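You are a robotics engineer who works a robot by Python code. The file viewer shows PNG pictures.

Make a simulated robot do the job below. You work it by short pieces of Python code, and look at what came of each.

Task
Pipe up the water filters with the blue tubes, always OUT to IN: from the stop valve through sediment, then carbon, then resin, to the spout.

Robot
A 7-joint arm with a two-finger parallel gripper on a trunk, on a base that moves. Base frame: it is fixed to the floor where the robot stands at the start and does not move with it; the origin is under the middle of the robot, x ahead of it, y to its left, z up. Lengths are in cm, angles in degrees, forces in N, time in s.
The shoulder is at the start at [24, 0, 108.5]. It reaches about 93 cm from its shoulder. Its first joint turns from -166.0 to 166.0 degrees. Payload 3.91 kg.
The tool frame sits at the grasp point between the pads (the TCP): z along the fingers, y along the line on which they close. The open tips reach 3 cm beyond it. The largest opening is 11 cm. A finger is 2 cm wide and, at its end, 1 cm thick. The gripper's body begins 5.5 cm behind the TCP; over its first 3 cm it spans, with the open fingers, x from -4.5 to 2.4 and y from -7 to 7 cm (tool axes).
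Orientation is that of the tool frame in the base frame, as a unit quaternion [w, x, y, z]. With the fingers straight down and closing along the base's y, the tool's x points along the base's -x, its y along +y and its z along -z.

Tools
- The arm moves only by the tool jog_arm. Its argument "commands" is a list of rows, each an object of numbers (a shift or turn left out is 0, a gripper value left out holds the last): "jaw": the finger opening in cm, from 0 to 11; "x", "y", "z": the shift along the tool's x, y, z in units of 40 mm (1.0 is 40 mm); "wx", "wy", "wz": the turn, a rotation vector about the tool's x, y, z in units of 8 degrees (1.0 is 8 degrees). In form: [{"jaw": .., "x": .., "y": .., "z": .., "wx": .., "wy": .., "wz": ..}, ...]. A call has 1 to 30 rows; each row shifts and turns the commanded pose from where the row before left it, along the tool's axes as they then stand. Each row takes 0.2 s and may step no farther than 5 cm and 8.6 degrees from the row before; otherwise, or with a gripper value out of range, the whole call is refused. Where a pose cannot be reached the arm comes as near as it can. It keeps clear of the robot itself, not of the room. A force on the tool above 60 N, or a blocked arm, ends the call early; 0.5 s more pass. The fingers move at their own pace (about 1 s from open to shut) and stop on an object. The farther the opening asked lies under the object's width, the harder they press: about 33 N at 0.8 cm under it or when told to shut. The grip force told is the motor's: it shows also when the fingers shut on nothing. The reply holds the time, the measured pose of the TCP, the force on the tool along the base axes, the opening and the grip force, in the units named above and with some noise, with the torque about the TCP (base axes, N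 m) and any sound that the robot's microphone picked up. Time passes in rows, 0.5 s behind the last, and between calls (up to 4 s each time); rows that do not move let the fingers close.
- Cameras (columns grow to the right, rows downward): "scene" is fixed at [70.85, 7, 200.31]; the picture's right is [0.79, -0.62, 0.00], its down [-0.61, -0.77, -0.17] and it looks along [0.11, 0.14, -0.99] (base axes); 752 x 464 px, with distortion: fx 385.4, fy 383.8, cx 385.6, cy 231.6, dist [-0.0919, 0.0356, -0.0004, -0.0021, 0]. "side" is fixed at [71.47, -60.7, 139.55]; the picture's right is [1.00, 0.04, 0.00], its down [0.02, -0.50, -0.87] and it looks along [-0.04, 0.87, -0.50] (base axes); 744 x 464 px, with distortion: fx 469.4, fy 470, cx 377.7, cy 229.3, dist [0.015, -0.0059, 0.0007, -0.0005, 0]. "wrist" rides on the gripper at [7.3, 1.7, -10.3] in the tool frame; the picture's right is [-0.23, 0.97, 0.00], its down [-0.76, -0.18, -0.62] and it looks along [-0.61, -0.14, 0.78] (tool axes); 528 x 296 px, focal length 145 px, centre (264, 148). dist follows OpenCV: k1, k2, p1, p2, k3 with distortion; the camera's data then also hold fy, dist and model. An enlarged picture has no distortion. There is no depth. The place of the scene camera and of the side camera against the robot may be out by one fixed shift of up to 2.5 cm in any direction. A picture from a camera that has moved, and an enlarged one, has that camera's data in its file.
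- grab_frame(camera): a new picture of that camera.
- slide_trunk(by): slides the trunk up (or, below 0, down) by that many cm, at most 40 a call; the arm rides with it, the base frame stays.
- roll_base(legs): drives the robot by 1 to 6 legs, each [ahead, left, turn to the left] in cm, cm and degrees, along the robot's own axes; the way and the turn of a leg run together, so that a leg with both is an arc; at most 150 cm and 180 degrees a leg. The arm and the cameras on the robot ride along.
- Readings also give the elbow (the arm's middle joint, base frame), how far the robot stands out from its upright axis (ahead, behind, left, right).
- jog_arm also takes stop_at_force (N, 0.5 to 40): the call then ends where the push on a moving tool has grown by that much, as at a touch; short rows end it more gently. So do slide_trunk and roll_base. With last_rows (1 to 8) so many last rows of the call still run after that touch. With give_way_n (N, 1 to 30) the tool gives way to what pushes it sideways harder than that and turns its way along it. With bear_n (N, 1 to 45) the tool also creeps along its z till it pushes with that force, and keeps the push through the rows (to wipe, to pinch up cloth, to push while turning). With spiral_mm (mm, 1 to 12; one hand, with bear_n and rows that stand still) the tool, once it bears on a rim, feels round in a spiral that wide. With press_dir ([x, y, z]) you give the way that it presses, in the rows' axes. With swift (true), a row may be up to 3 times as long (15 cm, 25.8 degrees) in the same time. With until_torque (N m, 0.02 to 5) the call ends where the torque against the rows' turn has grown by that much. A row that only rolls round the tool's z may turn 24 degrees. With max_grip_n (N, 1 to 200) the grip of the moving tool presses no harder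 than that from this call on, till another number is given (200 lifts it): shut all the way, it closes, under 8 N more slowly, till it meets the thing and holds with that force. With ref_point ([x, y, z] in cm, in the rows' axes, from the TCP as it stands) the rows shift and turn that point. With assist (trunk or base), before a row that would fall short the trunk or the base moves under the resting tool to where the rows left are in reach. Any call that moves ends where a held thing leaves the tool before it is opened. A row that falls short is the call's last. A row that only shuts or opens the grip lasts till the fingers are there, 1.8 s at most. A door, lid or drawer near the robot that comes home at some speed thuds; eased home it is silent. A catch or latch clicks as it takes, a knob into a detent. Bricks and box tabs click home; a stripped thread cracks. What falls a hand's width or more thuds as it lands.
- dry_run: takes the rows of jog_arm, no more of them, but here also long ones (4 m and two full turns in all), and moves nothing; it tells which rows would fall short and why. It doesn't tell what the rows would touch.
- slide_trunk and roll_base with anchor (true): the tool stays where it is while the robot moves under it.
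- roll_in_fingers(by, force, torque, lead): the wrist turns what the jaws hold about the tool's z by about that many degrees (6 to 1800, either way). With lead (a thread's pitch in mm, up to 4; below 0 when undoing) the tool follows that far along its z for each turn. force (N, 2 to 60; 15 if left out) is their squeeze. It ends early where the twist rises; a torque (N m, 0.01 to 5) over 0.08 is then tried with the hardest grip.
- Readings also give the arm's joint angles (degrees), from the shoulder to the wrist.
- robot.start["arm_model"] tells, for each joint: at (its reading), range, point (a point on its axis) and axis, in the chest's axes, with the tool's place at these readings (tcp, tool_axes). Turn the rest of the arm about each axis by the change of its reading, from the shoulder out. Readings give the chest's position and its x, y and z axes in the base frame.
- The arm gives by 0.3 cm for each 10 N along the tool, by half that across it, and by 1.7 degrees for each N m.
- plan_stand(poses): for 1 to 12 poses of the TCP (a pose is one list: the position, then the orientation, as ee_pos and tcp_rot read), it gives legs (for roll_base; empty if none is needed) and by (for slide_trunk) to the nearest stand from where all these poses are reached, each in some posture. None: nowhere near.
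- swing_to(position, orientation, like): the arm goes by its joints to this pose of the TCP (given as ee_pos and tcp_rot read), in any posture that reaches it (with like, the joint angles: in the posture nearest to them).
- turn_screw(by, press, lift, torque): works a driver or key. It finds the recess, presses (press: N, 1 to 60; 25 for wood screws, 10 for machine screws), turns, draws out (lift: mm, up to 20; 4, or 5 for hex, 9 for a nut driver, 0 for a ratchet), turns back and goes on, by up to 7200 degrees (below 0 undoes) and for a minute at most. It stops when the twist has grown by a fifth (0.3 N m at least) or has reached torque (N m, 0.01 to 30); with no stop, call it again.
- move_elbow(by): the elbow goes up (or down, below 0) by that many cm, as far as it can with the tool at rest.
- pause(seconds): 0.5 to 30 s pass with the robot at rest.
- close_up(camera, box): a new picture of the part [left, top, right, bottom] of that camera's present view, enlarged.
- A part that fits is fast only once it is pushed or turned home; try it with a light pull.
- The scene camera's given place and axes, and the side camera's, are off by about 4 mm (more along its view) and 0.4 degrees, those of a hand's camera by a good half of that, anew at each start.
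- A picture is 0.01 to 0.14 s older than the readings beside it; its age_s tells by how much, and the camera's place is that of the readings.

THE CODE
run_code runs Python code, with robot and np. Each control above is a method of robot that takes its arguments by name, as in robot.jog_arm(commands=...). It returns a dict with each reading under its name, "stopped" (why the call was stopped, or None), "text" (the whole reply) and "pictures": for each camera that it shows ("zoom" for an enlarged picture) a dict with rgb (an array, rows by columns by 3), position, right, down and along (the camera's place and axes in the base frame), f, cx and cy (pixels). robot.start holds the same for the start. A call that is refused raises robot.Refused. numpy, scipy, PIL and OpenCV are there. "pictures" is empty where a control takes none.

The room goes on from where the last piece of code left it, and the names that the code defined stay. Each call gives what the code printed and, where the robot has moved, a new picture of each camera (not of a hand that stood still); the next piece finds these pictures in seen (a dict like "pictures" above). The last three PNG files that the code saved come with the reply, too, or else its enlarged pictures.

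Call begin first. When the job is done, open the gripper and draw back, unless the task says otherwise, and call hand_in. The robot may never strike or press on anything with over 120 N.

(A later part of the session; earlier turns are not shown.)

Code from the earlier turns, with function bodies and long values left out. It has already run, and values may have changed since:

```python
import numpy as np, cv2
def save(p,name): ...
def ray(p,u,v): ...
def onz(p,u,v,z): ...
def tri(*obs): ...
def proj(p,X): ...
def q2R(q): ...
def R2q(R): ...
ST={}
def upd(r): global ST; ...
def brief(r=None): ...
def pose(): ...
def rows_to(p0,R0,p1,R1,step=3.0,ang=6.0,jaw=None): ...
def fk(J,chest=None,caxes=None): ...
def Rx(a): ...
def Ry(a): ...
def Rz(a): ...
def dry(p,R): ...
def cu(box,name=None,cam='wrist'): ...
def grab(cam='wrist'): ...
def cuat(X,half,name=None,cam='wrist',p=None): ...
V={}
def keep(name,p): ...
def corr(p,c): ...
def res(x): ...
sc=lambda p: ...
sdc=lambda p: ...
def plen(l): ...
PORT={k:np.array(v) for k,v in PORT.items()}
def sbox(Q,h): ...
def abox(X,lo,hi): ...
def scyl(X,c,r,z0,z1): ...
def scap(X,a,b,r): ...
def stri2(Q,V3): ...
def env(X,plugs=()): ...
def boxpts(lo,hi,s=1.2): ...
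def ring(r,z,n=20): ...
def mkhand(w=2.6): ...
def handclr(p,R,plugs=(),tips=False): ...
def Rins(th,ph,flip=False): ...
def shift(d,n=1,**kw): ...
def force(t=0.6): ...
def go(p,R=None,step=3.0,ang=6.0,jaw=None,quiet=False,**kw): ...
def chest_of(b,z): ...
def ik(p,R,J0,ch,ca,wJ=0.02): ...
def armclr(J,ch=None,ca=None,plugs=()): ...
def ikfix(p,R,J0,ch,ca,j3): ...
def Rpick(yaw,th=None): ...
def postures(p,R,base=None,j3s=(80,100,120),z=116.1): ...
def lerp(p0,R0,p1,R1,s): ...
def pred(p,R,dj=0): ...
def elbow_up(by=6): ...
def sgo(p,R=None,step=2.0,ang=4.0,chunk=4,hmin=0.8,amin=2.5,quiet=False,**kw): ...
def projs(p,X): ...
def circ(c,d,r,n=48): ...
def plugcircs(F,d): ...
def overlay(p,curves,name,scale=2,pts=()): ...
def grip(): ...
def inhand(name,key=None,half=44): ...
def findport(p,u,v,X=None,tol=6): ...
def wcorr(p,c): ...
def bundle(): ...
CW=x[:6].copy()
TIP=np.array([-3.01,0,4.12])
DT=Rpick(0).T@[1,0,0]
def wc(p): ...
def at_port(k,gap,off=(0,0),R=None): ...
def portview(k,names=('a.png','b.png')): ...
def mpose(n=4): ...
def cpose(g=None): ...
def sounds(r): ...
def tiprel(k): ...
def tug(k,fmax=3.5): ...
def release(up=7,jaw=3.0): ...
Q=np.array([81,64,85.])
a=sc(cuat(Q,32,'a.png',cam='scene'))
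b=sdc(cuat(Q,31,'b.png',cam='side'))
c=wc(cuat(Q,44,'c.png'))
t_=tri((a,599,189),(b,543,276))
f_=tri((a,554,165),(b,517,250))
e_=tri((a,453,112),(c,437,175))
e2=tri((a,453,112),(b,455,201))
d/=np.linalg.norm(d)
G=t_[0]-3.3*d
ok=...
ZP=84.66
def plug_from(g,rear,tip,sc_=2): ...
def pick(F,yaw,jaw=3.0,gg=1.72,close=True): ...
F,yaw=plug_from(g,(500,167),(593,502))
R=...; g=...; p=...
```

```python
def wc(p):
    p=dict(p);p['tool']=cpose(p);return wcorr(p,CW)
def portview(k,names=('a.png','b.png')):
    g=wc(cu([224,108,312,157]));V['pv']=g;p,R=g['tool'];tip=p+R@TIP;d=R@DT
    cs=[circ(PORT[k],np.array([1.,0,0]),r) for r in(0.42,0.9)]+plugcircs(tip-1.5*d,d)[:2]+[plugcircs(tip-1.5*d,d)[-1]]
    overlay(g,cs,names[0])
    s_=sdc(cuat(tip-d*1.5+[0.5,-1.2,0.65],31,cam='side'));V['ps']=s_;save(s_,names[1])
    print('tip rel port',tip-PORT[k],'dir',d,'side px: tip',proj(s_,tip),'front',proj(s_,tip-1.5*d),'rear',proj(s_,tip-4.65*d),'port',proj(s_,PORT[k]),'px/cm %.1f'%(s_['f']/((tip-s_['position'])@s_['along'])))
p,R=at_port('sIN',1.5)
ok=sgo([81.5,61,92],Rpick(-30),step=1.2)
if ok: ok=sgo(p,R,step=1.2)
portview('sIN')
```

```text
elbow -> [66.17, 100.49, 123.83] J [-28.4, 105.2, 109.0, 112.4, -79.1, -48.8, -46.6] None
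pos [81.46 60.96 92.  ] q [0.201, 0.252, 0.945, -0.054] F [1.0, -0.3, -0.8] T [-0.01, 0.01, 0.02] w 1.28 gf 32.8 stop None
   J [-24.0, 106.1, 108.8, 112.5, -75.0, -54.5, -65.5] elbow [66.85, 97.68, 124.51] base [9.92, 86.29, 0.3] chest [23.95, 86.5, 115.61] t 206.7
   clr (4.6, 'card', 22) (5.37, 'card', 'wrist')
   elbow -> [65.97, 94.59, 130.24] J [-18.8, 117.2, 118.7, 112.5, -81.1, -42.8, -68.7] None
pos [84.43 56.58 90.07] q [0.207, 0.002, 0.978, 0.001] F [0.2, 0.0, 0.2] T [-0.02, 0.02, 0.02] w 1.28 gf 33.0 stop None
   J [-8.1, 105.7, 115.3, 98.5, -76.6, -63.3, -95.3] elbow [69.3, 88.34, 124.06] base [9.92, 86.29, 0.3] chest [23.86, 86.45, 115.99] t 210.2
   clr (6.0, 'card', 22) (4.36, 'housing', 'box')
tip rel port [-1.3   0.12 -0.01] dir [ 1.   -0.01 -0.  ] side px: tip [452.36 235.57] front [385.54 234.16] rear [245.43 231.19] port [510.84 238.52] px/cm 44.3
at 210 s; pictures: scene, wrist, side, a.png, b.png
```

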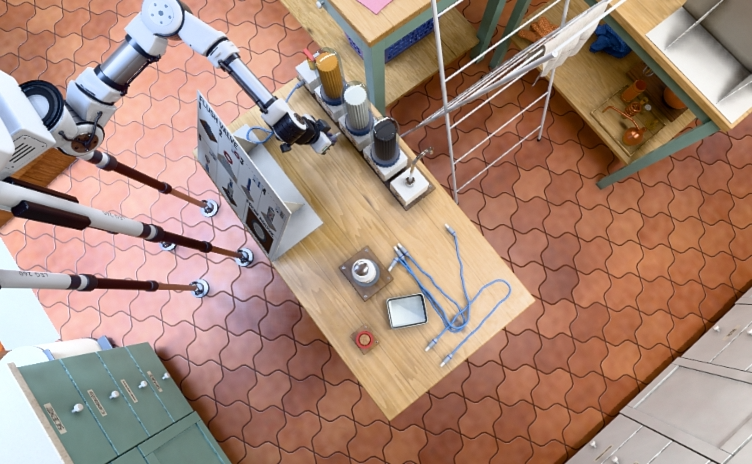

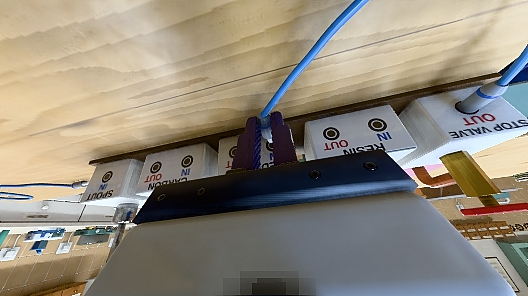

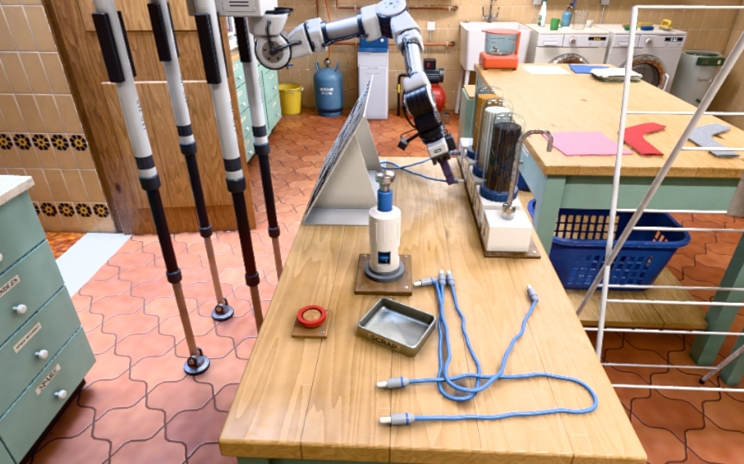

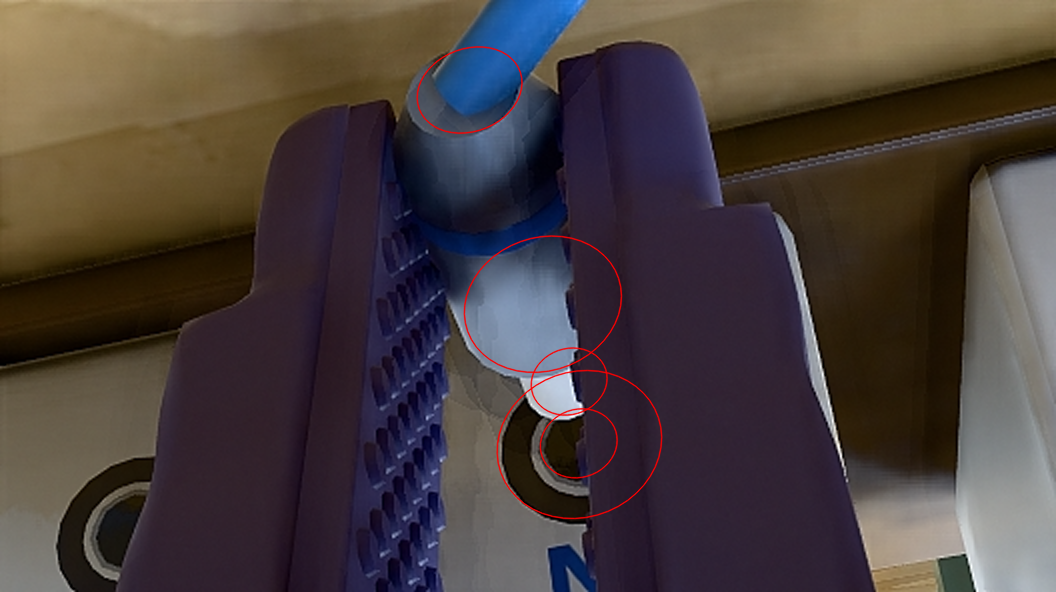

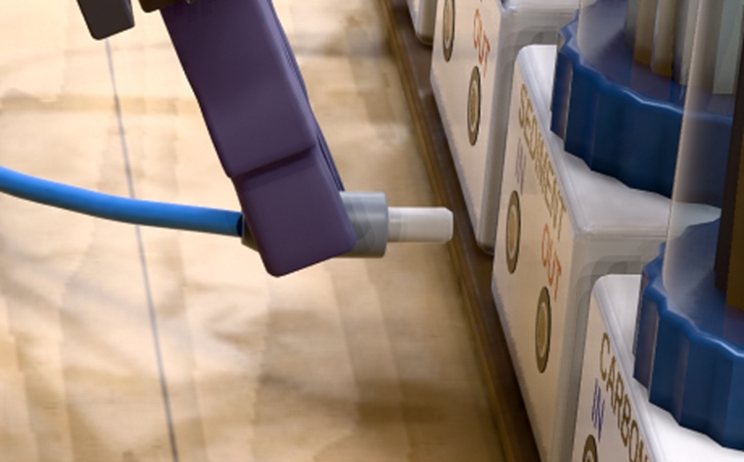

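```python
TIP=np.array([-3.05,-0.07,4.04])
def insert(k,off=(0,0)):
    t=tiprel(k);shift([-0.5-t[0],off[0]-t[1],off[1]-t[2]],3)
    t=tiprel(k);e=np.array([0,off[0]-t[1],off[1]-t[2]]);print('  pre',t)
    shift(e*0.5+[0.2,0,0]);snap=False
    for i in range(24):
        f=np.array(ST['ft_force']);t0=tiprel(k)
        lat=np.array([0,f[1],f[2]]);lat=np.where(np.abs(lat)>2.0,lat*0.012,0) if t0[0]>0.45 else np.zeros(3)
        r=shift(np.array([0.2 if not snap else 0.12,0,0])+lat);f=np.array(r['ft_force']);t=tiprel(k);s=sounds(r);print('  ',i,t,f,r['grip_width'],s)
        snap=snap or any('snap' in q for q in s)
        if t[0]<0.45 and f[0]<-5.5: print('!! on the rim');shift([-0.8,0,0],2);return False
        if snap and f[0]<-14: break
        if f[0]<-24: break
    return snap
ok=insert('sIN');print(ok)
portview('sIN')
if ok and tug('sIN'): release(10)
```

```text
pre [-0.37 -0.16 -0.05]
   0 [-0.15  0.06 -0.05] [-1.  -0.3  0.3] 1.28 []
   1 [ 0.18 -0.07 -0.  ] [ 0.6  1.  -0.8] 1.28 []
   2 [ 0.33  0.06 -0.08] [-0.4  1.1  0.3] 1.28 []
   3 [ 0.37  0.01 -0.  ] [-1.9  1.7  0. ] 1.28 []
   4 [ 0.42 -0.13 -0.07] [-3.5  2.3 -3.4] 1.28 []
   5 [ 0.82  0.01 -0.08] [-3.2  1.3 -3. ] 1.28 []
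   6 [ 0.98  0.05 -0.06] [-4.5  2.1  0.2] 1.28 []
   7 [ 0.99  0.05 -0.07] [-6.1  0.7 -2.3] 1.28 []
   8 [ 0.94 -0.06 -0.02] [-8.5  2.2 -0.6] 1.28 []
   9 [1.05 0.02 0.01] [-11.1   3.2   1.1] 1.28 []
   10 [ 1.42 -0.02  0.03] [-9.8  0.5 -0.1] 1.28 ['heard: snap']
   11 [ 1.58 -0.02 -0.07] [-8.1 -0.3 -1.9] 1.28 []
   12 [ 1.6  -0.16 -0.09] [-11.5   2.4  -0.8] 1.28 []
   13 [ 1.61 -0.08 -0.03] [-15.    3.   -0.2] 1.28 []
True
tip rel port [ 1.61 -0.08 -0.03] dir [ 1.   -0.01 -0.01] side px: tip [454.45 236.39] front [386.55 234.1 ] rear [244.13 229.3 ] port [380.97 232.28] px/cm 45.0
  tug [ 1.62 -0.08 -0.02] [-10.4   2.1   0. ] []
  tug [ 1.64  0.02 -0.01] [-4.9 -0.3  0.9] []
  tug [ 1.62  0.04 -0.1 ] [-1.3 -1.   1.8] []
  tug [ 1.56 -0.02 -0.06] [ 2.1 -1.8  2.1] []
  tug [ 1.56 -0.02 -0.06] [ 1.6 -3.2  1.7] []
  tug [ 1.56 -0.02 -0.05] [ 3.8 -1.9  1.6] []
  neutral [ 1.55 -0.02 -0.05] [1.8, -3.0, 0.6] held True
pos [86.2  56.66 99.72] q [0.209, 0.0, 0.978, 0.0] F [0.1, 0.5, -0.6] T [0.02, -0.01, 0.03] w 2.93 gf 0.1 stop None
   J [-11.9, 109.5, 104.5, 96.8, -83.3, -71.3, -87.1] elbow [68.19, 90.32, 127.15] base [9.91, 86.29, 0.3] chest [23.87, 86.53, 116.1] t 225.6
   clr (9.9, 'housing', 25) (2.63, 'housing', 'box')
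at 226 s; pictures: scene, wrist, side, a.png, b.png
```

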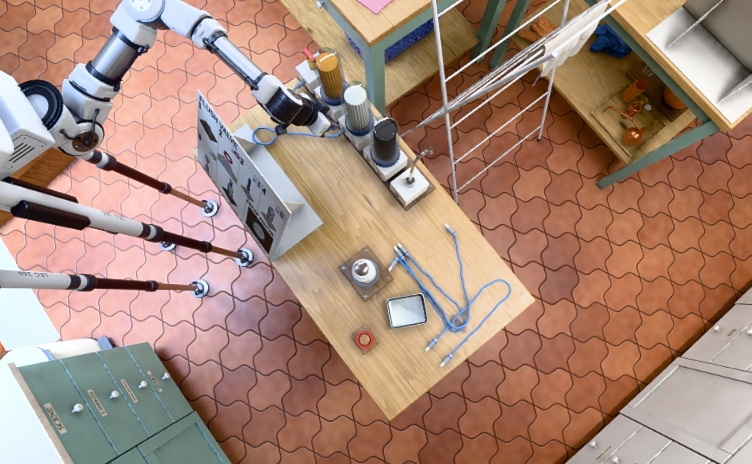

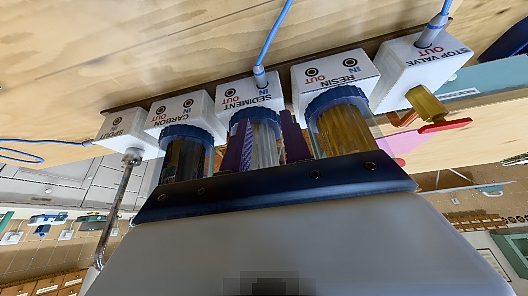

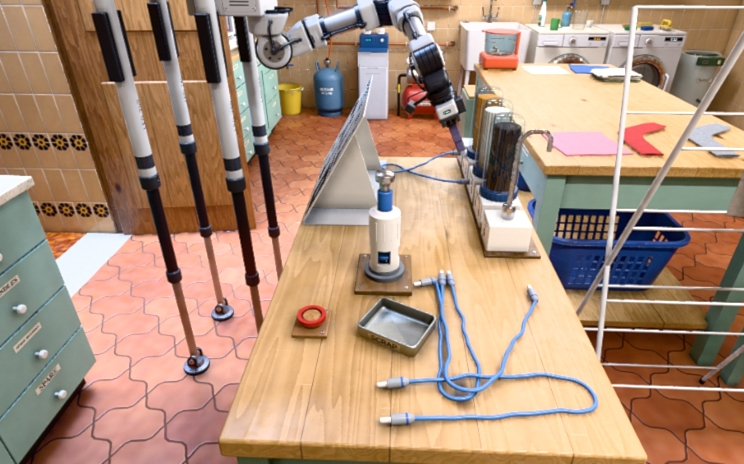

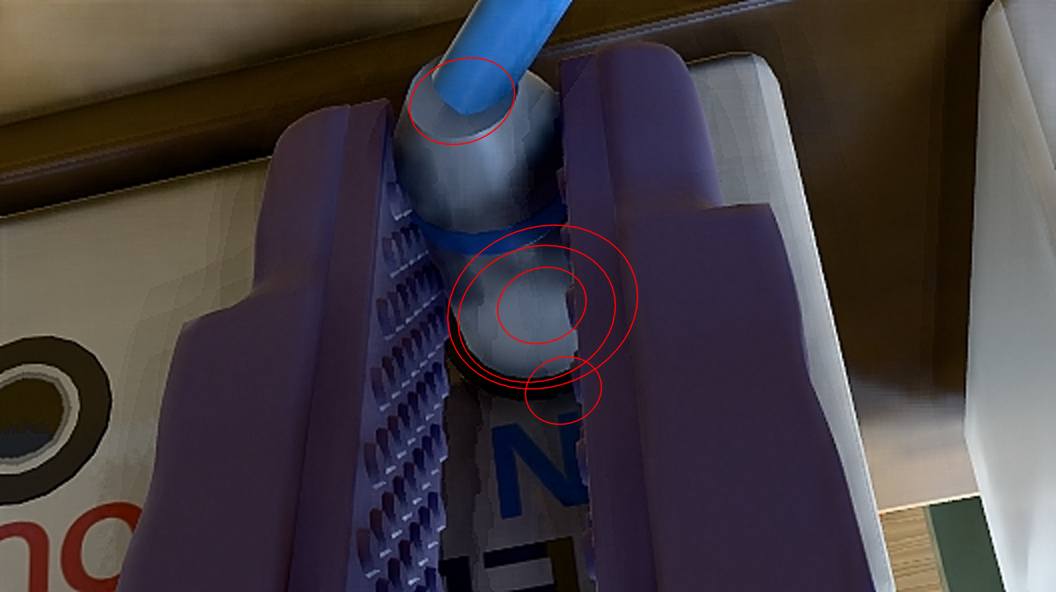

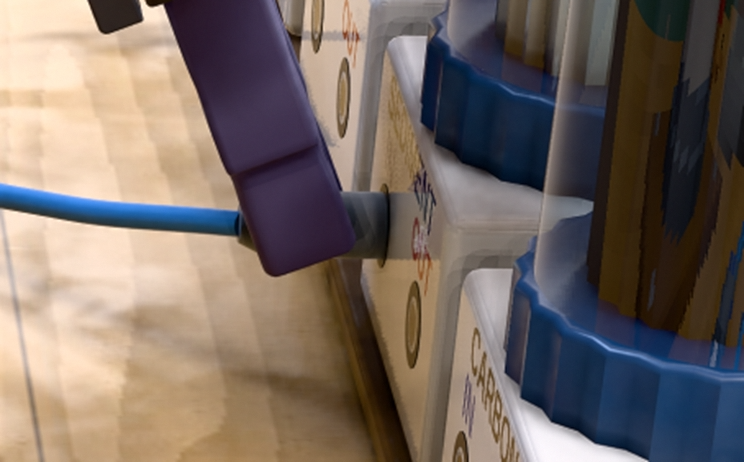

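```python
ok=sgo([82,62,116],Rpick(0))
cu([200,60,400,200],'c.png',cam='scene')
a=sc(cu([370,210,530,380],'a.png',cam='scene'));b=sdc(cu([390,250,610,440],'b.png',cam='side'))
```

```text
pos [ 82.01  62.07 116.11] q [0.205, 0.001, 0.979, 0.003] F [-0.1, -0.7, -0.4] T [-0.01, -0.02, -0.03] w 2.93 gf 0.1 stop None
   J [-23.2, 109.4, 76.8, 102.8, -88.4, -94.7, -80.4] elbow [66.07, 97.17, 128.57] base [9.92, 86.29, 0.3] chest [23.84, 86.47, 115.93] t 229.0
   clr (15.0, 'card', 9) (11.9, 'card', 'cam')
at 229 s; pictures: scene, wrist, side, c.png, a.png, b.png
```

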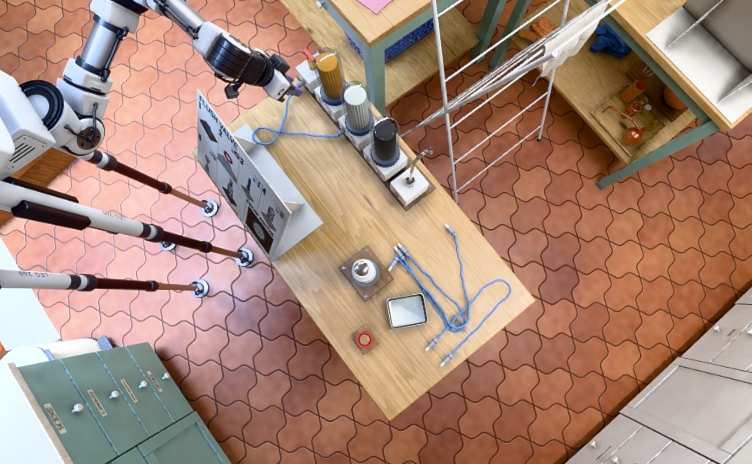

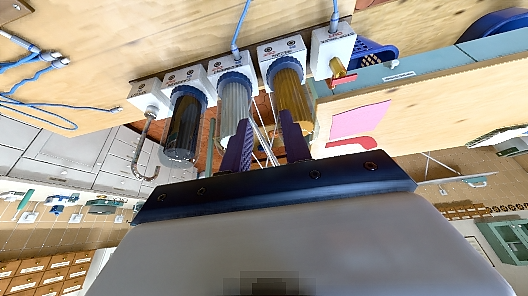

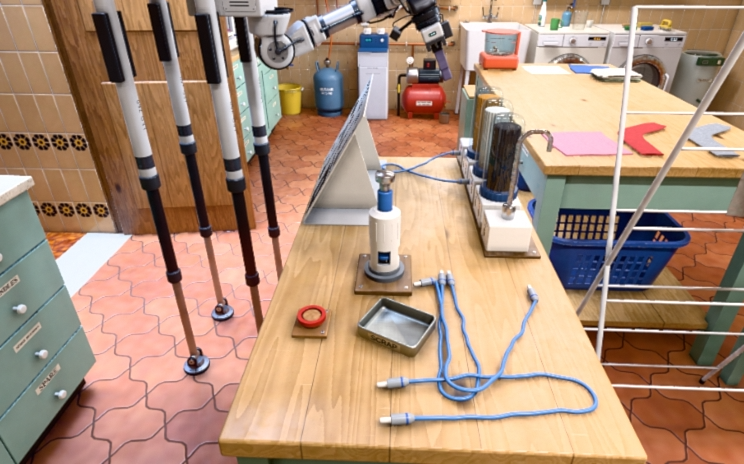

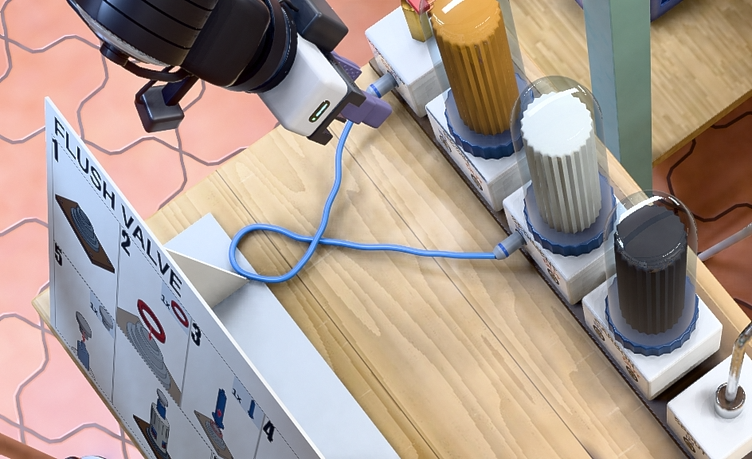

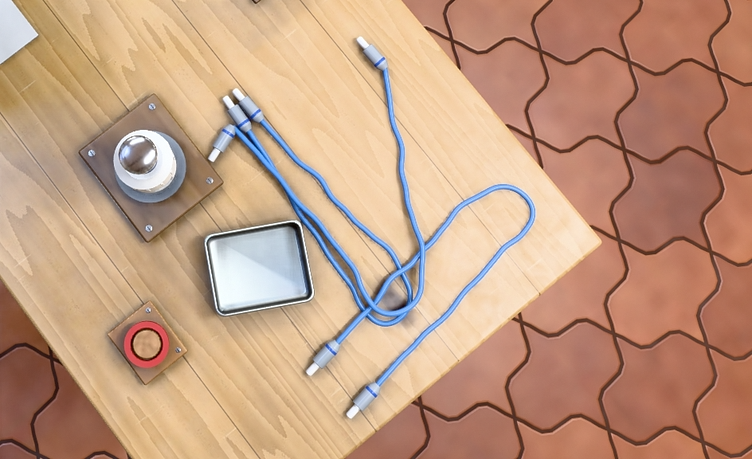

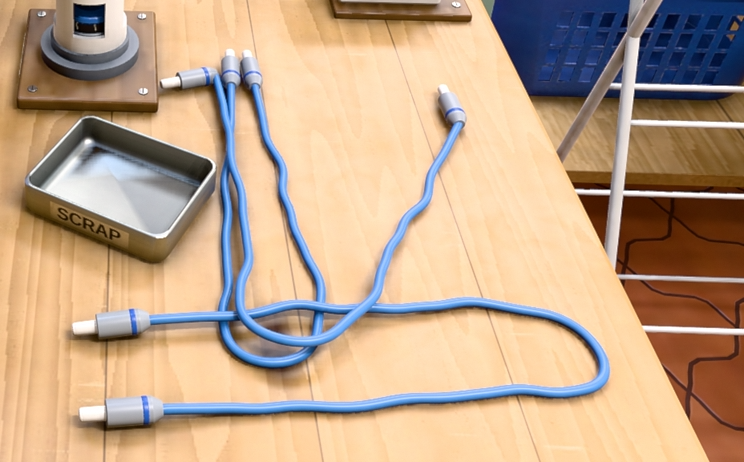

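```python
F,yaw=plug_from(a,(386,69),(359,39),1)
R=Rpick(yaw);d=Rz(yaw)@[1,0,0];G=F-1.72*d;p=G-2.72*R[:,2]
for base in([10,22,0],[10,12,0]): postures(p,R,base,(110,120,130))
ok=sgo([84,70,117],Rpick(45))
if ok:
    r=upd(robot.roll_base(legs=[[0,-70,0]]));brief()
```

```text
len 4.62 yaw 92.6 F [96.82 12.99 84.66]
   [10, 22, 0] [  -8.   90.  110.   54.  -86.  -92. -139.] err 0.0 [ 69.96  23.67 115.02] (0.8, 'flush', 14)
   [10, 22, 0] [  -6.   95.  120.   54.  -96.  -87. -139.] err 0.0 [ 69.99  22.59 117.33] (2.4, 'flush', 14)
   [10, 22, 0] [  -3.   99.  130.   54. -106.  -82. -138.] err 0.0 [ 69.86  21.15 119.35] (3.9, 'flush', 15)
   [10, 12, 0] [ -21.   91.  110.   63.  -83.  -90. -136.] err 0.0 [ 68.71  21.63 115.79] (0.7, 'flush', 14)
   [10, 12, 0] [ -18.   97.  120.   63.  -93.  -84. -136.] err 0.0 [ 68.96  20.3  118.65] (3.1, 'flush', 15)
   [10, 12, 0] [ -15.  102.  130.   63. -103.  -78. -135.] err 0.0 [ 69.07  18.52 121.12] (5.1, 'flush', 15)
pos [ 83.9   69.91 116.89] q [0.193, -0.376, 0.903, 0.079] F [-0.4, 0.9, -0.5] T [0.02, 0.01, 0.02] w 2.93 gf 0.1 stop None
   J [-25.0, 113.2, 81.1, 96.5, -92.2, -106.7, -115.2] elbow [65.02, 97.67, 130.35] base [9.92, 86.29, 0.3] chest [23.92, 86.56, 115.87] t 232.7
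   clr (16.5, 'card', 8) (11.67, 'housing', 'body')
pos [ 84.1   -0.69 116.92] q [0.195, -0.375, 0.903, 0.081] F [-0.8, -1.0, -0.5] T [0.01, -0.03, -0.01] w 2.93 gf 0.0 stop None
   J [-24.9, 113.2, 81.1, 96.5, -92.2, -106.7, -115.2] elbow [65.51, 27.13, 130.77] base [10.18, 16.14, 0.1] chest [24.24, 15.99, 116.02] t 238.5
at 238 s; pictures: scene, wrist, side
```

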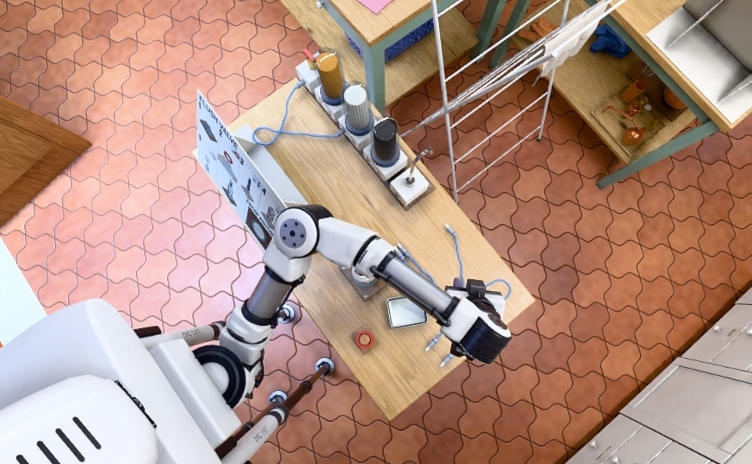

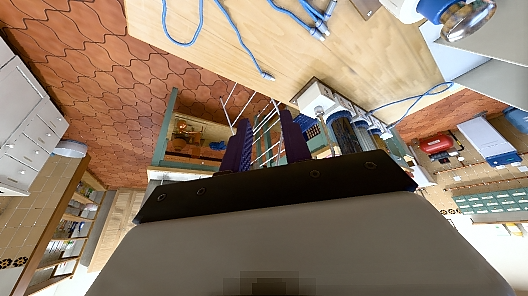

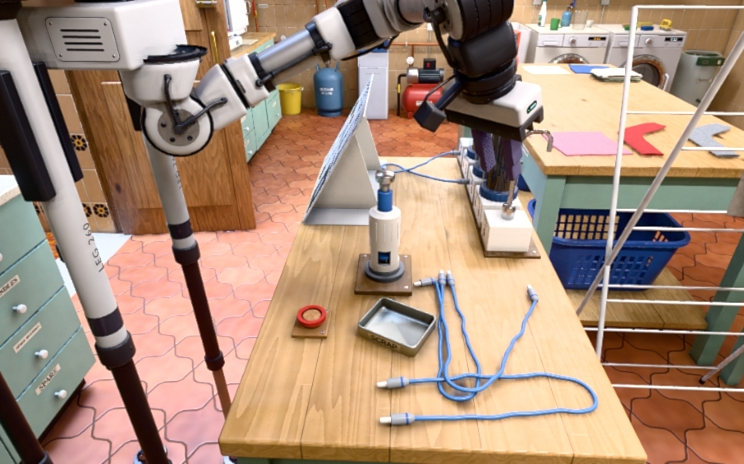

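```python
for base in([11,0,0],[11,-10,0],[11,-20,0]): postures(p,R,base,(110,125,140))
r=upd(robot.roll_base(legs=[[0.5,-28,0]],anchor=True));brief()
```

```text
[11, 0, 0] [ -34.   92.  110.   69.  -80.  -87. -129.] err 0.0 [ 66.46  17.57 116.29] (0.8, 'flush', 15)
   [11, 0, 0] [ -30.  101.  125.   69.  -95.  -77. -129.] err 0.0 [ 67.3   15.21 120.98] (5.1, 'flush', 15)
   [11, 0, 0] [ -23.  108.  140.   69. -109.  -68. -127.] err 0.0 [ 67.98  11.83 124.52] (8.8, 'flush', 15)
   [11, -10, 0] [ -42.   92.  110.   65.  -78.  -84. -119.] err 0.0 [ 63.96  11.47 116.  ] (2.1, 'flush', 14)
   [11, -10, 0] [ -37.  100.  125.   65.  -93.  -74. -120.] err 0.0 [ 65.06   9.43 120.36] (6.3, 'flush', 15)
   [11, -10, 0] [ -31.  106.  140.   65. -107.  -66. -118.] err 0.0 [ 66.17   6.42 123.69] (10.1, 'flush', 15)
   [11, -20, 0] [ -46.   90.  110.   56.  -78.  -80. -106.] err 0.0 [ 62.4    3.41 115.17] (7.1, 'flush', 15)
   [11, -20, 0] [ -42.   97.  125.   56.  -93.  -72. -107.] err 0.0 [ 63.49   1.93 118.68] (9.7, 'flush', 15)
   [11, -20, 0] [ -37.  103.  140.   56. -107.  -65. -106.] err 0.0 [ 64.74  -0.35 121.44] (12.6, 'flush', 15)
pos [ 84.22  -0.92 116.93] q [0.194, -0.373, 0.904, 0.079] F [1.3, 0.1, 0.8] T [0.01, -0.01, -0.02] w 2.93 gf 0.1 stop None
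   J [-64.3, 106.7, 71.9, 108.2, -87.3, -101.5, -88.8] elbow [52.23, 17.49, 127.34] base [10.88, -12.04, 0.1] chest [24.75, -11.87, 115.96] t 244.5
at 245 s; pictures: scene, wrist, side
```

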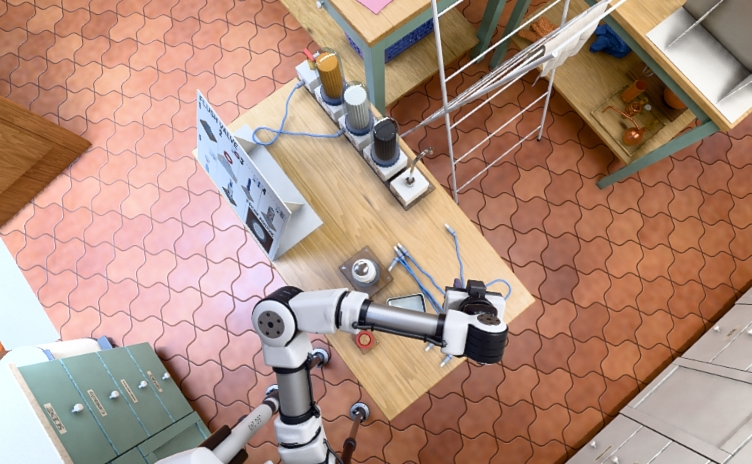

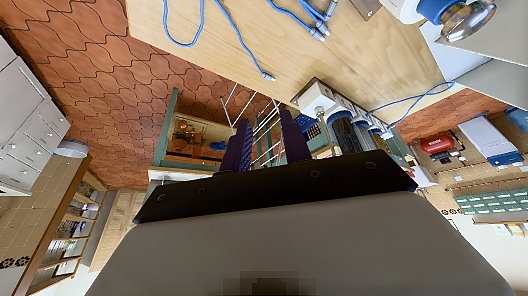

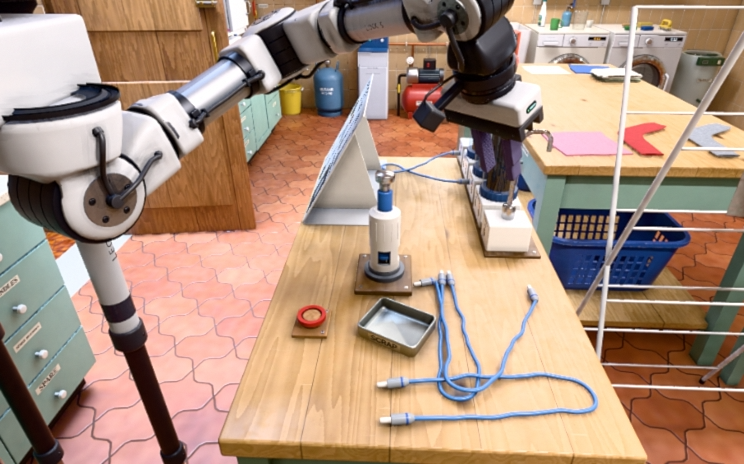

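```python
def hover(F,yaw,h=5,jaw=3.0):
    R=Rpick(yaw);d=Rz(yaw)@[1,0,0];G=F-1.72*d;p=G-2.72*R[:,2]
    ok=sgo(p+[0,0,h],R,jaw=jaw)
    g=wc(cuat(G,44));overlay(g,plugcircs(F,d),'a.png');return ok,g
ok=sgo([93,6,106],Rpick(75))
if ok: ok,g=hover(F,yaw)
```

```text
elbow -> [54.14, 14.99, 131.15] J [-60.4, 114.9, 90.2, 98.7, -90.8, -89.5, -98.5] None
pos [ 92.89   5.96 105.99] q [0.165, -0.593, 0.777, 0.128] F [0.8, 1.2, -0.3] T [0.0, 0.0, -0.01] w 2.93 gf 0.1 stop None
   J [-53.2, 106.9, 95.5, 85.8, -84.1, -92.8, -106.2] elbow [58.13, 13.86, 126.26] base [10.88, -12.03, 0.1] chest [24.64, -11.83, 116.08] t 248.1
   clr (12.9, 'flush', 14) (19.56, 'flush', 'body')
   elbow -> [60.98, 9.96, 127.84] J [-45.6, 111.9, 116.1, 77.7, -95.0, -79.0, -112.1] None
pos [96.68 10.11 92.14] q [-0.145, 0.706, -0.676, -0.152] F [-0.2, 0.2, -0.3] T [0.04, -0.02, -0.01] w 2.93 gf 0.0 stop None
   J [-41.8, 100.7, 116.5, 66.5, -88.6, -81.0, -116.8] elbow [63.12, 9.28, 121.53] base [10.87, -12.03, 0.1] chest [24.6, -11.79, 116.22] t 251.7
   clr (7.5, 'flush', 15) (12.02, 'table', 'body')
at 252 s; pictures: scene, wrist, side, a.png
```

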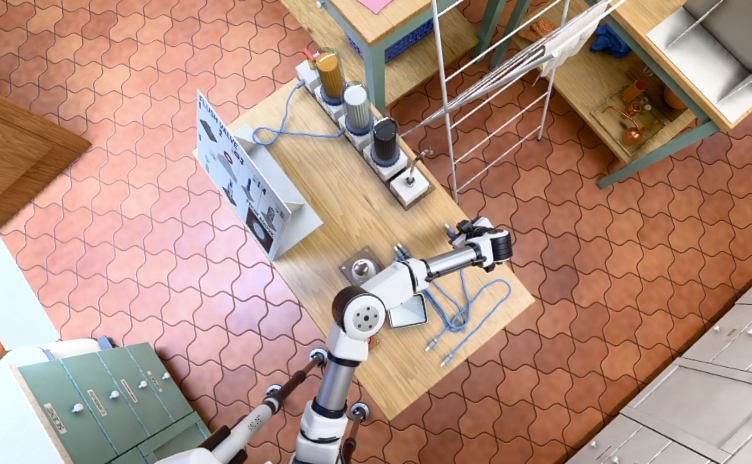

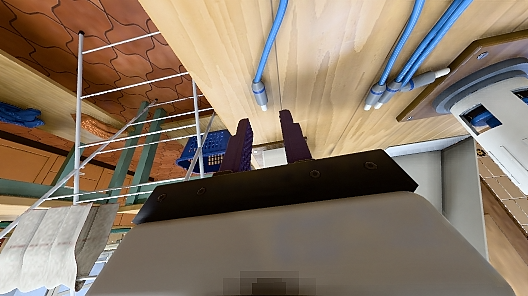

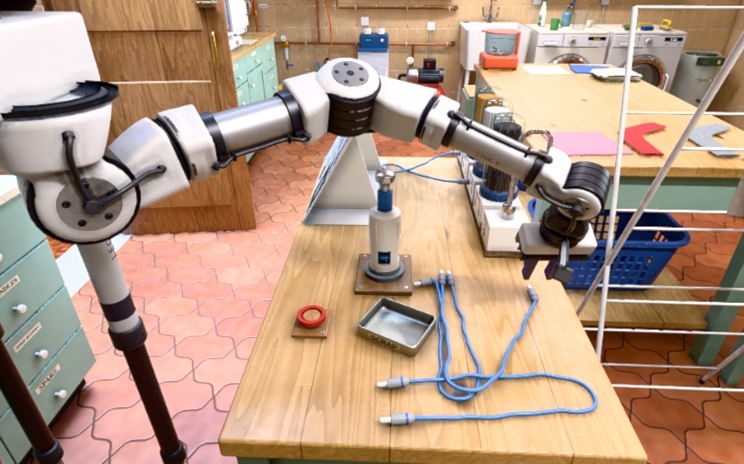

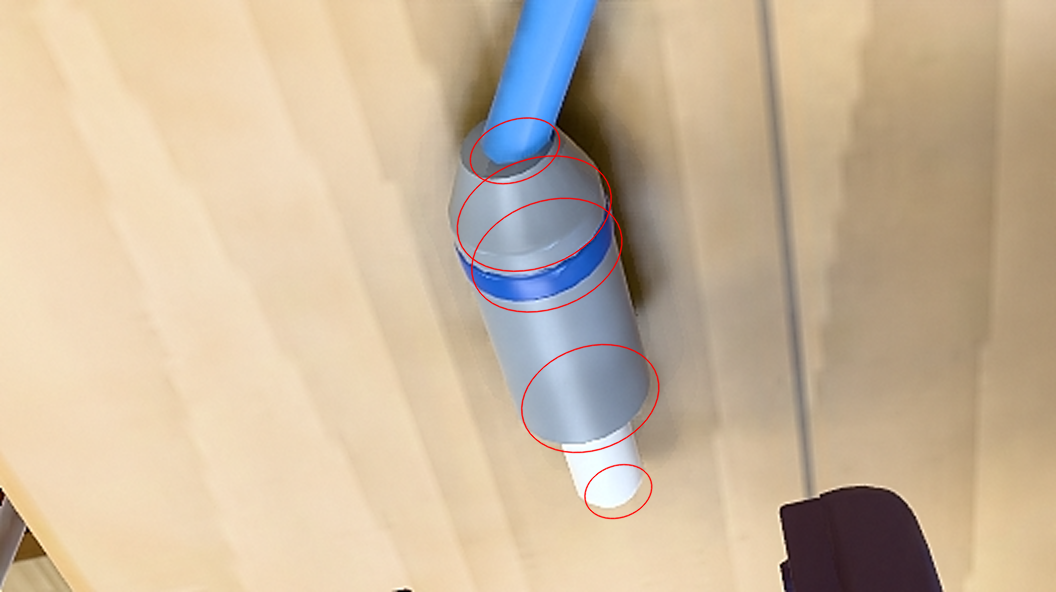

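```python
F,yaw=plug_from(g,(508,146),(610,482))
if pick(F,yaw):
    p,R=pose();ok=sgo(p+[-1,-1,8],R,step=1.2,quiet=True)
    if ok: ok=sgo([90,2,112],Rpick(70),step=1.5)
    cu([390,150,610,440],'a.png',cam='side')
    if ok: ok=sgo([87,6,125],Rpick(45,30),step=1.5)
    cu([390,150,610,440],'b.png',cam='side')
```

```text
len 4.54 yaw 92.4 F [96.87 12.91 84.66]
   elbow -> [65.06, 4.11, 127.58] J [-31.7, 112.9, 142.9, 66.6, -113.3, -66.1, -113.6] None
down at [97.08  9.91 87.05] aim [96.99 10.08 87.14] True [0.2, -0.5, 0.1]
pos [97.07 10.01 87.12] q [-0.141, 0.706, -0.677, -0.152] F [0.3, 0.0, 0.7] T [-0.03, 0.0, 0.01] w 1.28 gf 33.4 stop None
   J [-37.9, 99.1, 124.8, 62.7, -92.9, -74.4, -116.7] elbow [64.6, 7.88, 119.98] base [10.88, -12.03, 0.1] chest [24.73, -11.9, 116.21] t 259.2
pos [ 90.     1.86 111.86] q [0.171, -0.561, 0.801, 0.118] F [0.1, 0.5, -1.0] T [-0.02, 0.0, -0.02] w 1.28 gf 33.8 stop None
   J [-55.2, 112.3, 89.8, 93.0, -89.2, -96.2, -106.6] elbow [56.35, 13.47, 129.59] base [10.88, -12.03, 0.1] chest [24.65, -11.73, 116.31] t 266.7
   clr (17.2, 'flush', 14) (21.41, 'flush', 'body')
pos [ 86.94   6.24 124.93] q [0.237, -0.37, 0.892, 0.1] F [-0.3, -0.8, -0.8] T [0.03, 0.01, -0.03] w 1.28 gf 32.8 stop None
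   J [-67.2, 114.1, 70.7, 95.7, -86.9, -99.0, -75.1] elbow [50.22, 16.6, 131.75] base [10.88, -12.03, 0.1] chest [24.62, -11.85, 116.12] t 271.5
   clr (21.9, 'flush', 14) (24.62, 'flush', 'body')
at 272 s; pictures: scene, wrist, side, a.png, b.png
```

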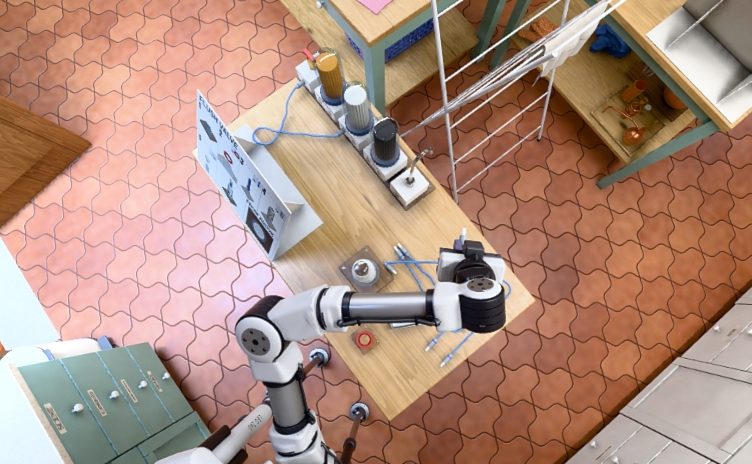

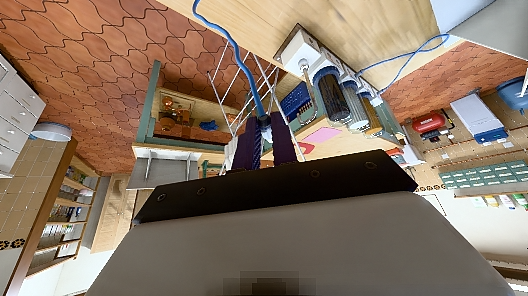

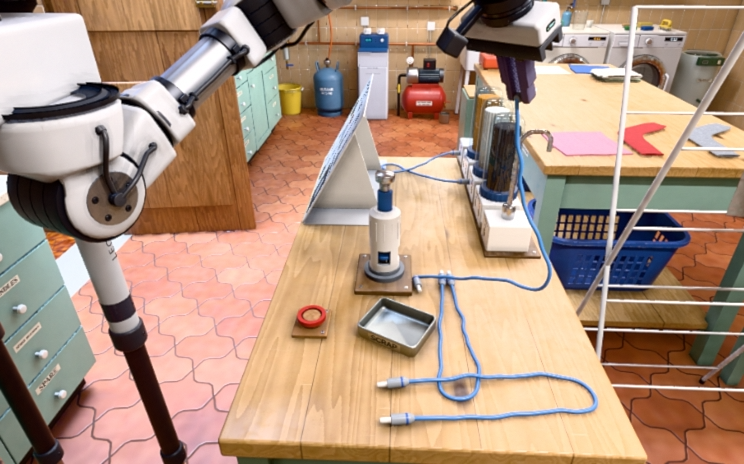

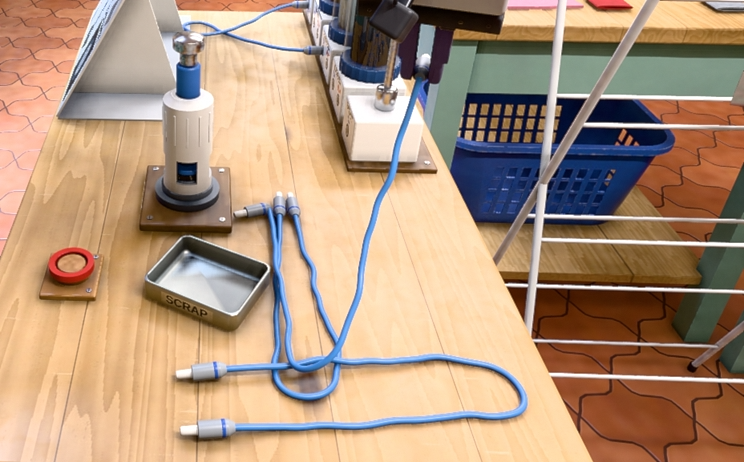

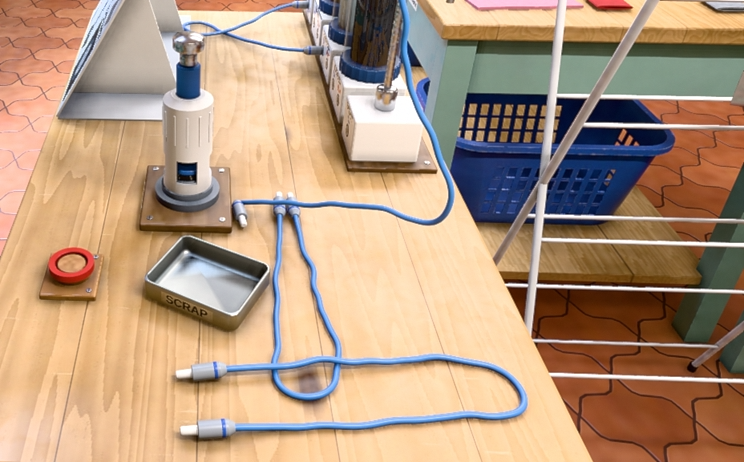

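```python
ok=sgo([82,14,125],Rpick(0,30),step=1.2,ang=3)
cu([360,60,610,340],'a.png',cam='side')
```

```text
pos [ 81.78  13.97 125.03] q [0.258, -0.001, 0.966, 0.001] F [-0.5, 0.0, 0.4] T [-0.03, -0.02, -0.03] w 1.28 gf 32.9 stop None
   J [-82.7, 99.3, 57.3, 98.4, -94.7, -92.4, -19.7] elbow [42.1, 22.78, 124.01] base [10.88, -12.03, 0.1] chest [24.66, -11.9, 116.17] t 277.1
   clr (21.3, 'flush', 16) (20.89, 'flush', 'cam')
at 278 s; pictures: scene, wrist, side, a.png
```

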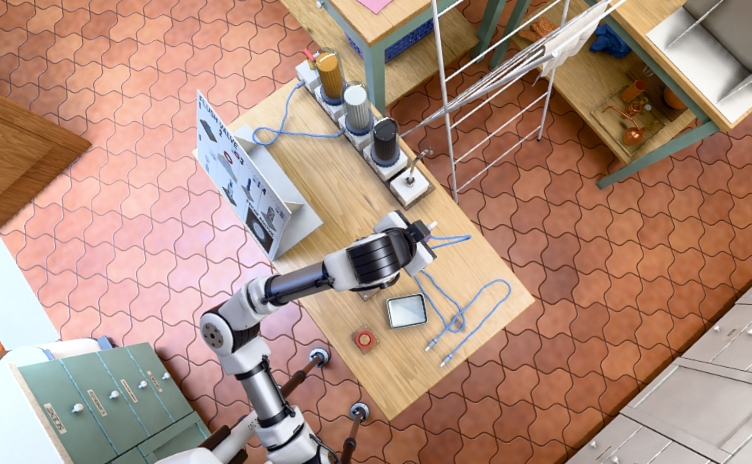

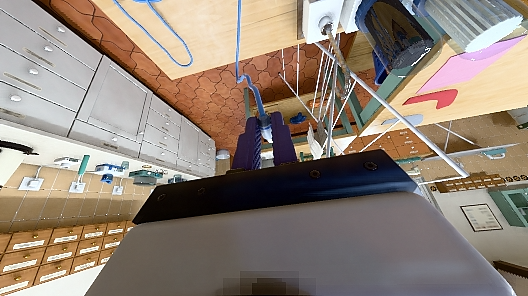

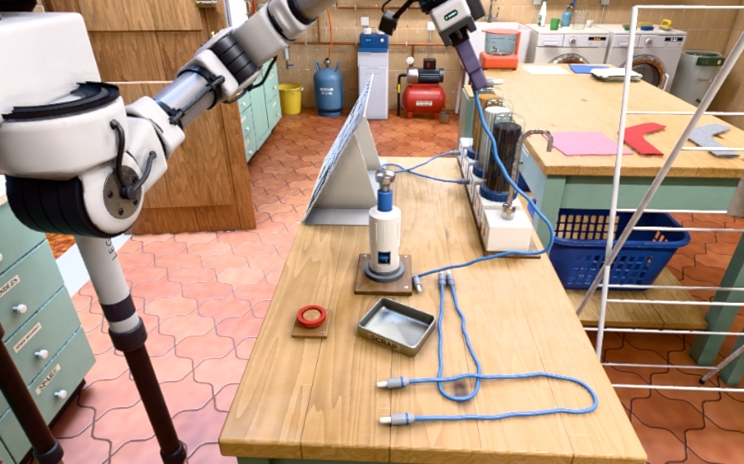

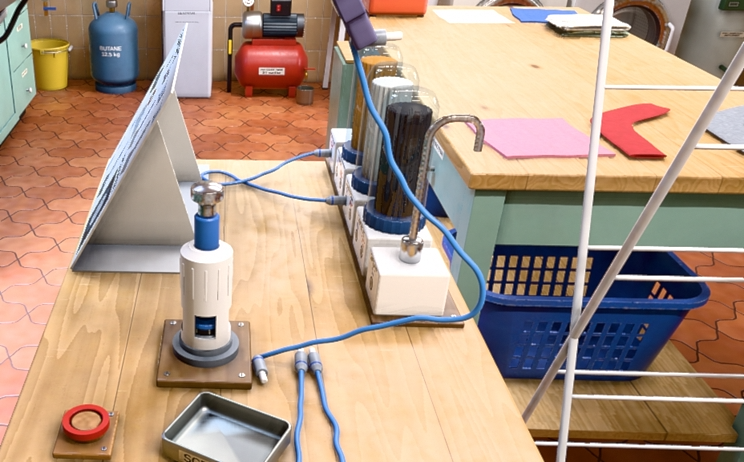

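```python
r=upd(robot.roll_base(legs=[[0,30,0]],anchor=True));brief()
ok=sgo([76,30,125],Rpick(0,30),step=0.8)
robot.pause(seconds=1.5)
cu([360,40,610,340],'a.png',cam='side')
```

```text
pos [ 81.76  13.69 125.14] q [0.258, -0.002, 0.966, 0.002] F [0.0, -0.2, -0.8] T [0.03, 0.03, 0.03] w 1.28 gf 32.8 stop None
   J [-58.2, 113.6, 61.8, 112.9, -96.7, -90.6, -61.7] elbow [54.57, 43.7, 132.18] base [10.6, 18.01, -0.2] chest [24.84, 17.82, 116.43] t 284.1
pos [ 76.06  29.84 124.98] q [0.26, 0.001, 0.966, -0.003] F [-1.0, 0.4, -0.9] T [-0.01, -0.04, -0.02] w 1.28 gf 33.0 stop None
   J [-79.1, 98.8, 50.0, 118.8, -97.2, -97.8, -43.3] elbow [44.11, 51.87, 123.86] base [10.6, 18.01, -0.2] chest [24.68, 17.88, 116.07] t 293.0
   clr (15.7, 'card', 14) (18.57, 'card', 'cam')
at 296 s; pictures: scene, wrist, side, a.png
```

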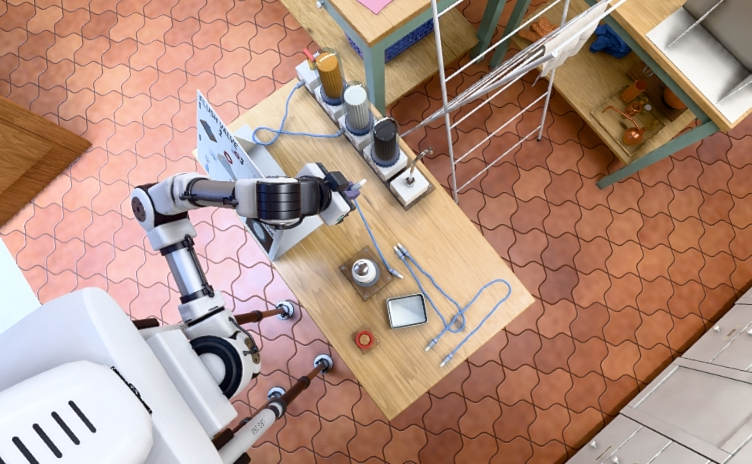

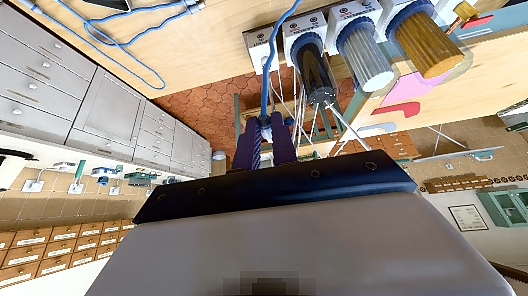

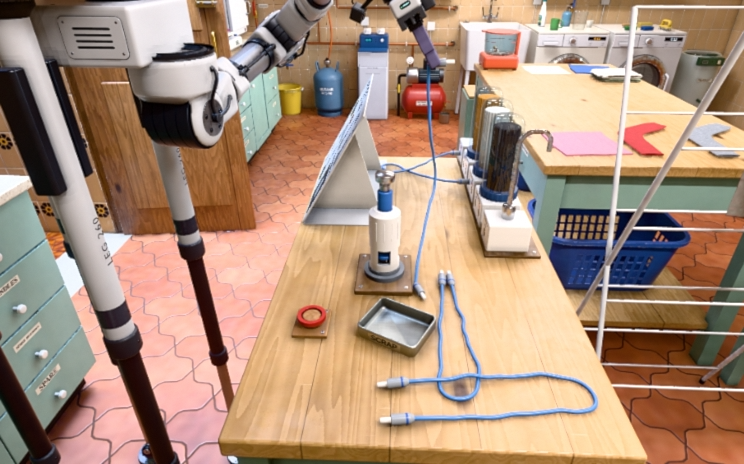

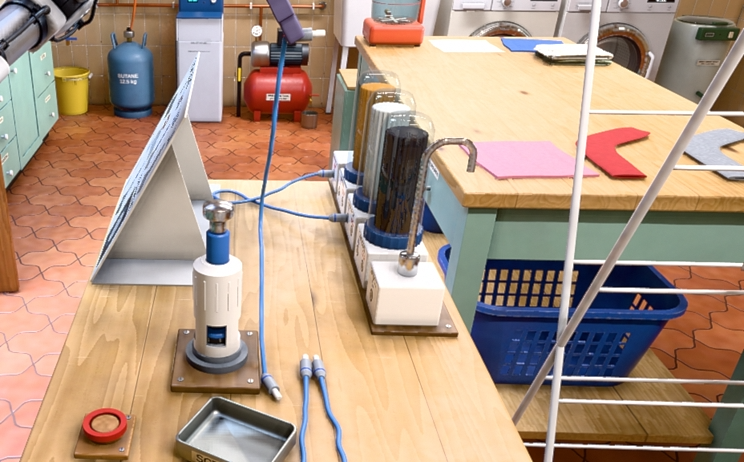

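```python
ok=sgo([82,30,125],Rpick(0,30),step=1.0)
r=upd(robot.roll_base(legs=[[0,18,0]],stop_at_force=6));brief()
cu([340,40,590,320],'a.png',cam='side')
r=upd(robot.roll_base(legs=[[0,42,0]],anchor=True));brief()
cu([280,100,480,300],'b.png',cam='scene')
```

```text
pos [ 81.89  29.92 125.  ] q [0.258, -0.002, 0.966, -0.003] F [0.0, -0.7, 0.1] T [0.0, 0.01, -0.02] w 1.28 gf 32.7 stop None
   J [-72.8, 99.8, 55.4, 110.4, -92.4, -95.6, -40.6] elbow [47.88, 50.47, 124.72] base [10.6, 18.01, -0.2] chest [24.65, 17.81, 116.69] t 299.9
   clr (13.5, 'card', 14) (19.45, 'card', 'cam')
pos [ 81.82  48.12 124.99] q [0.258, -0.003, 0.966, -0.003] F [-0.4, 0.3, -0.2] T [-0.02, -0.01, 0.02] w 1.28 gf 33.0 stop None
   J [-72.9, 99.8, 55.3, 110.4, -92.4, -95.6, -40.6] elbow [47.93, 68.45, 124.61] base [11.08, 36.14, -0.0] chest [24.68, 35.94, 116.61] t 304.3
pos [ 81.85  47.95 124.95] q [0.258, -0.002, 0.966, -0.003] F [-0.8, 0.6, 0.5] T [0.02, -0.01, -0.02] w 1.28 gf 33.2 stop None
   J [-15.6, 119.3, 76.5, 94.4, -90.7, -95.6, -81.2] elbow [65.53, 82.69, 135.03] base [10.82, 77.58, 0.1] chest [24.74, 77.7, 116.53] t 314.5
at 314 s; pictures: scene, wrist, side, a.png, b.png
```

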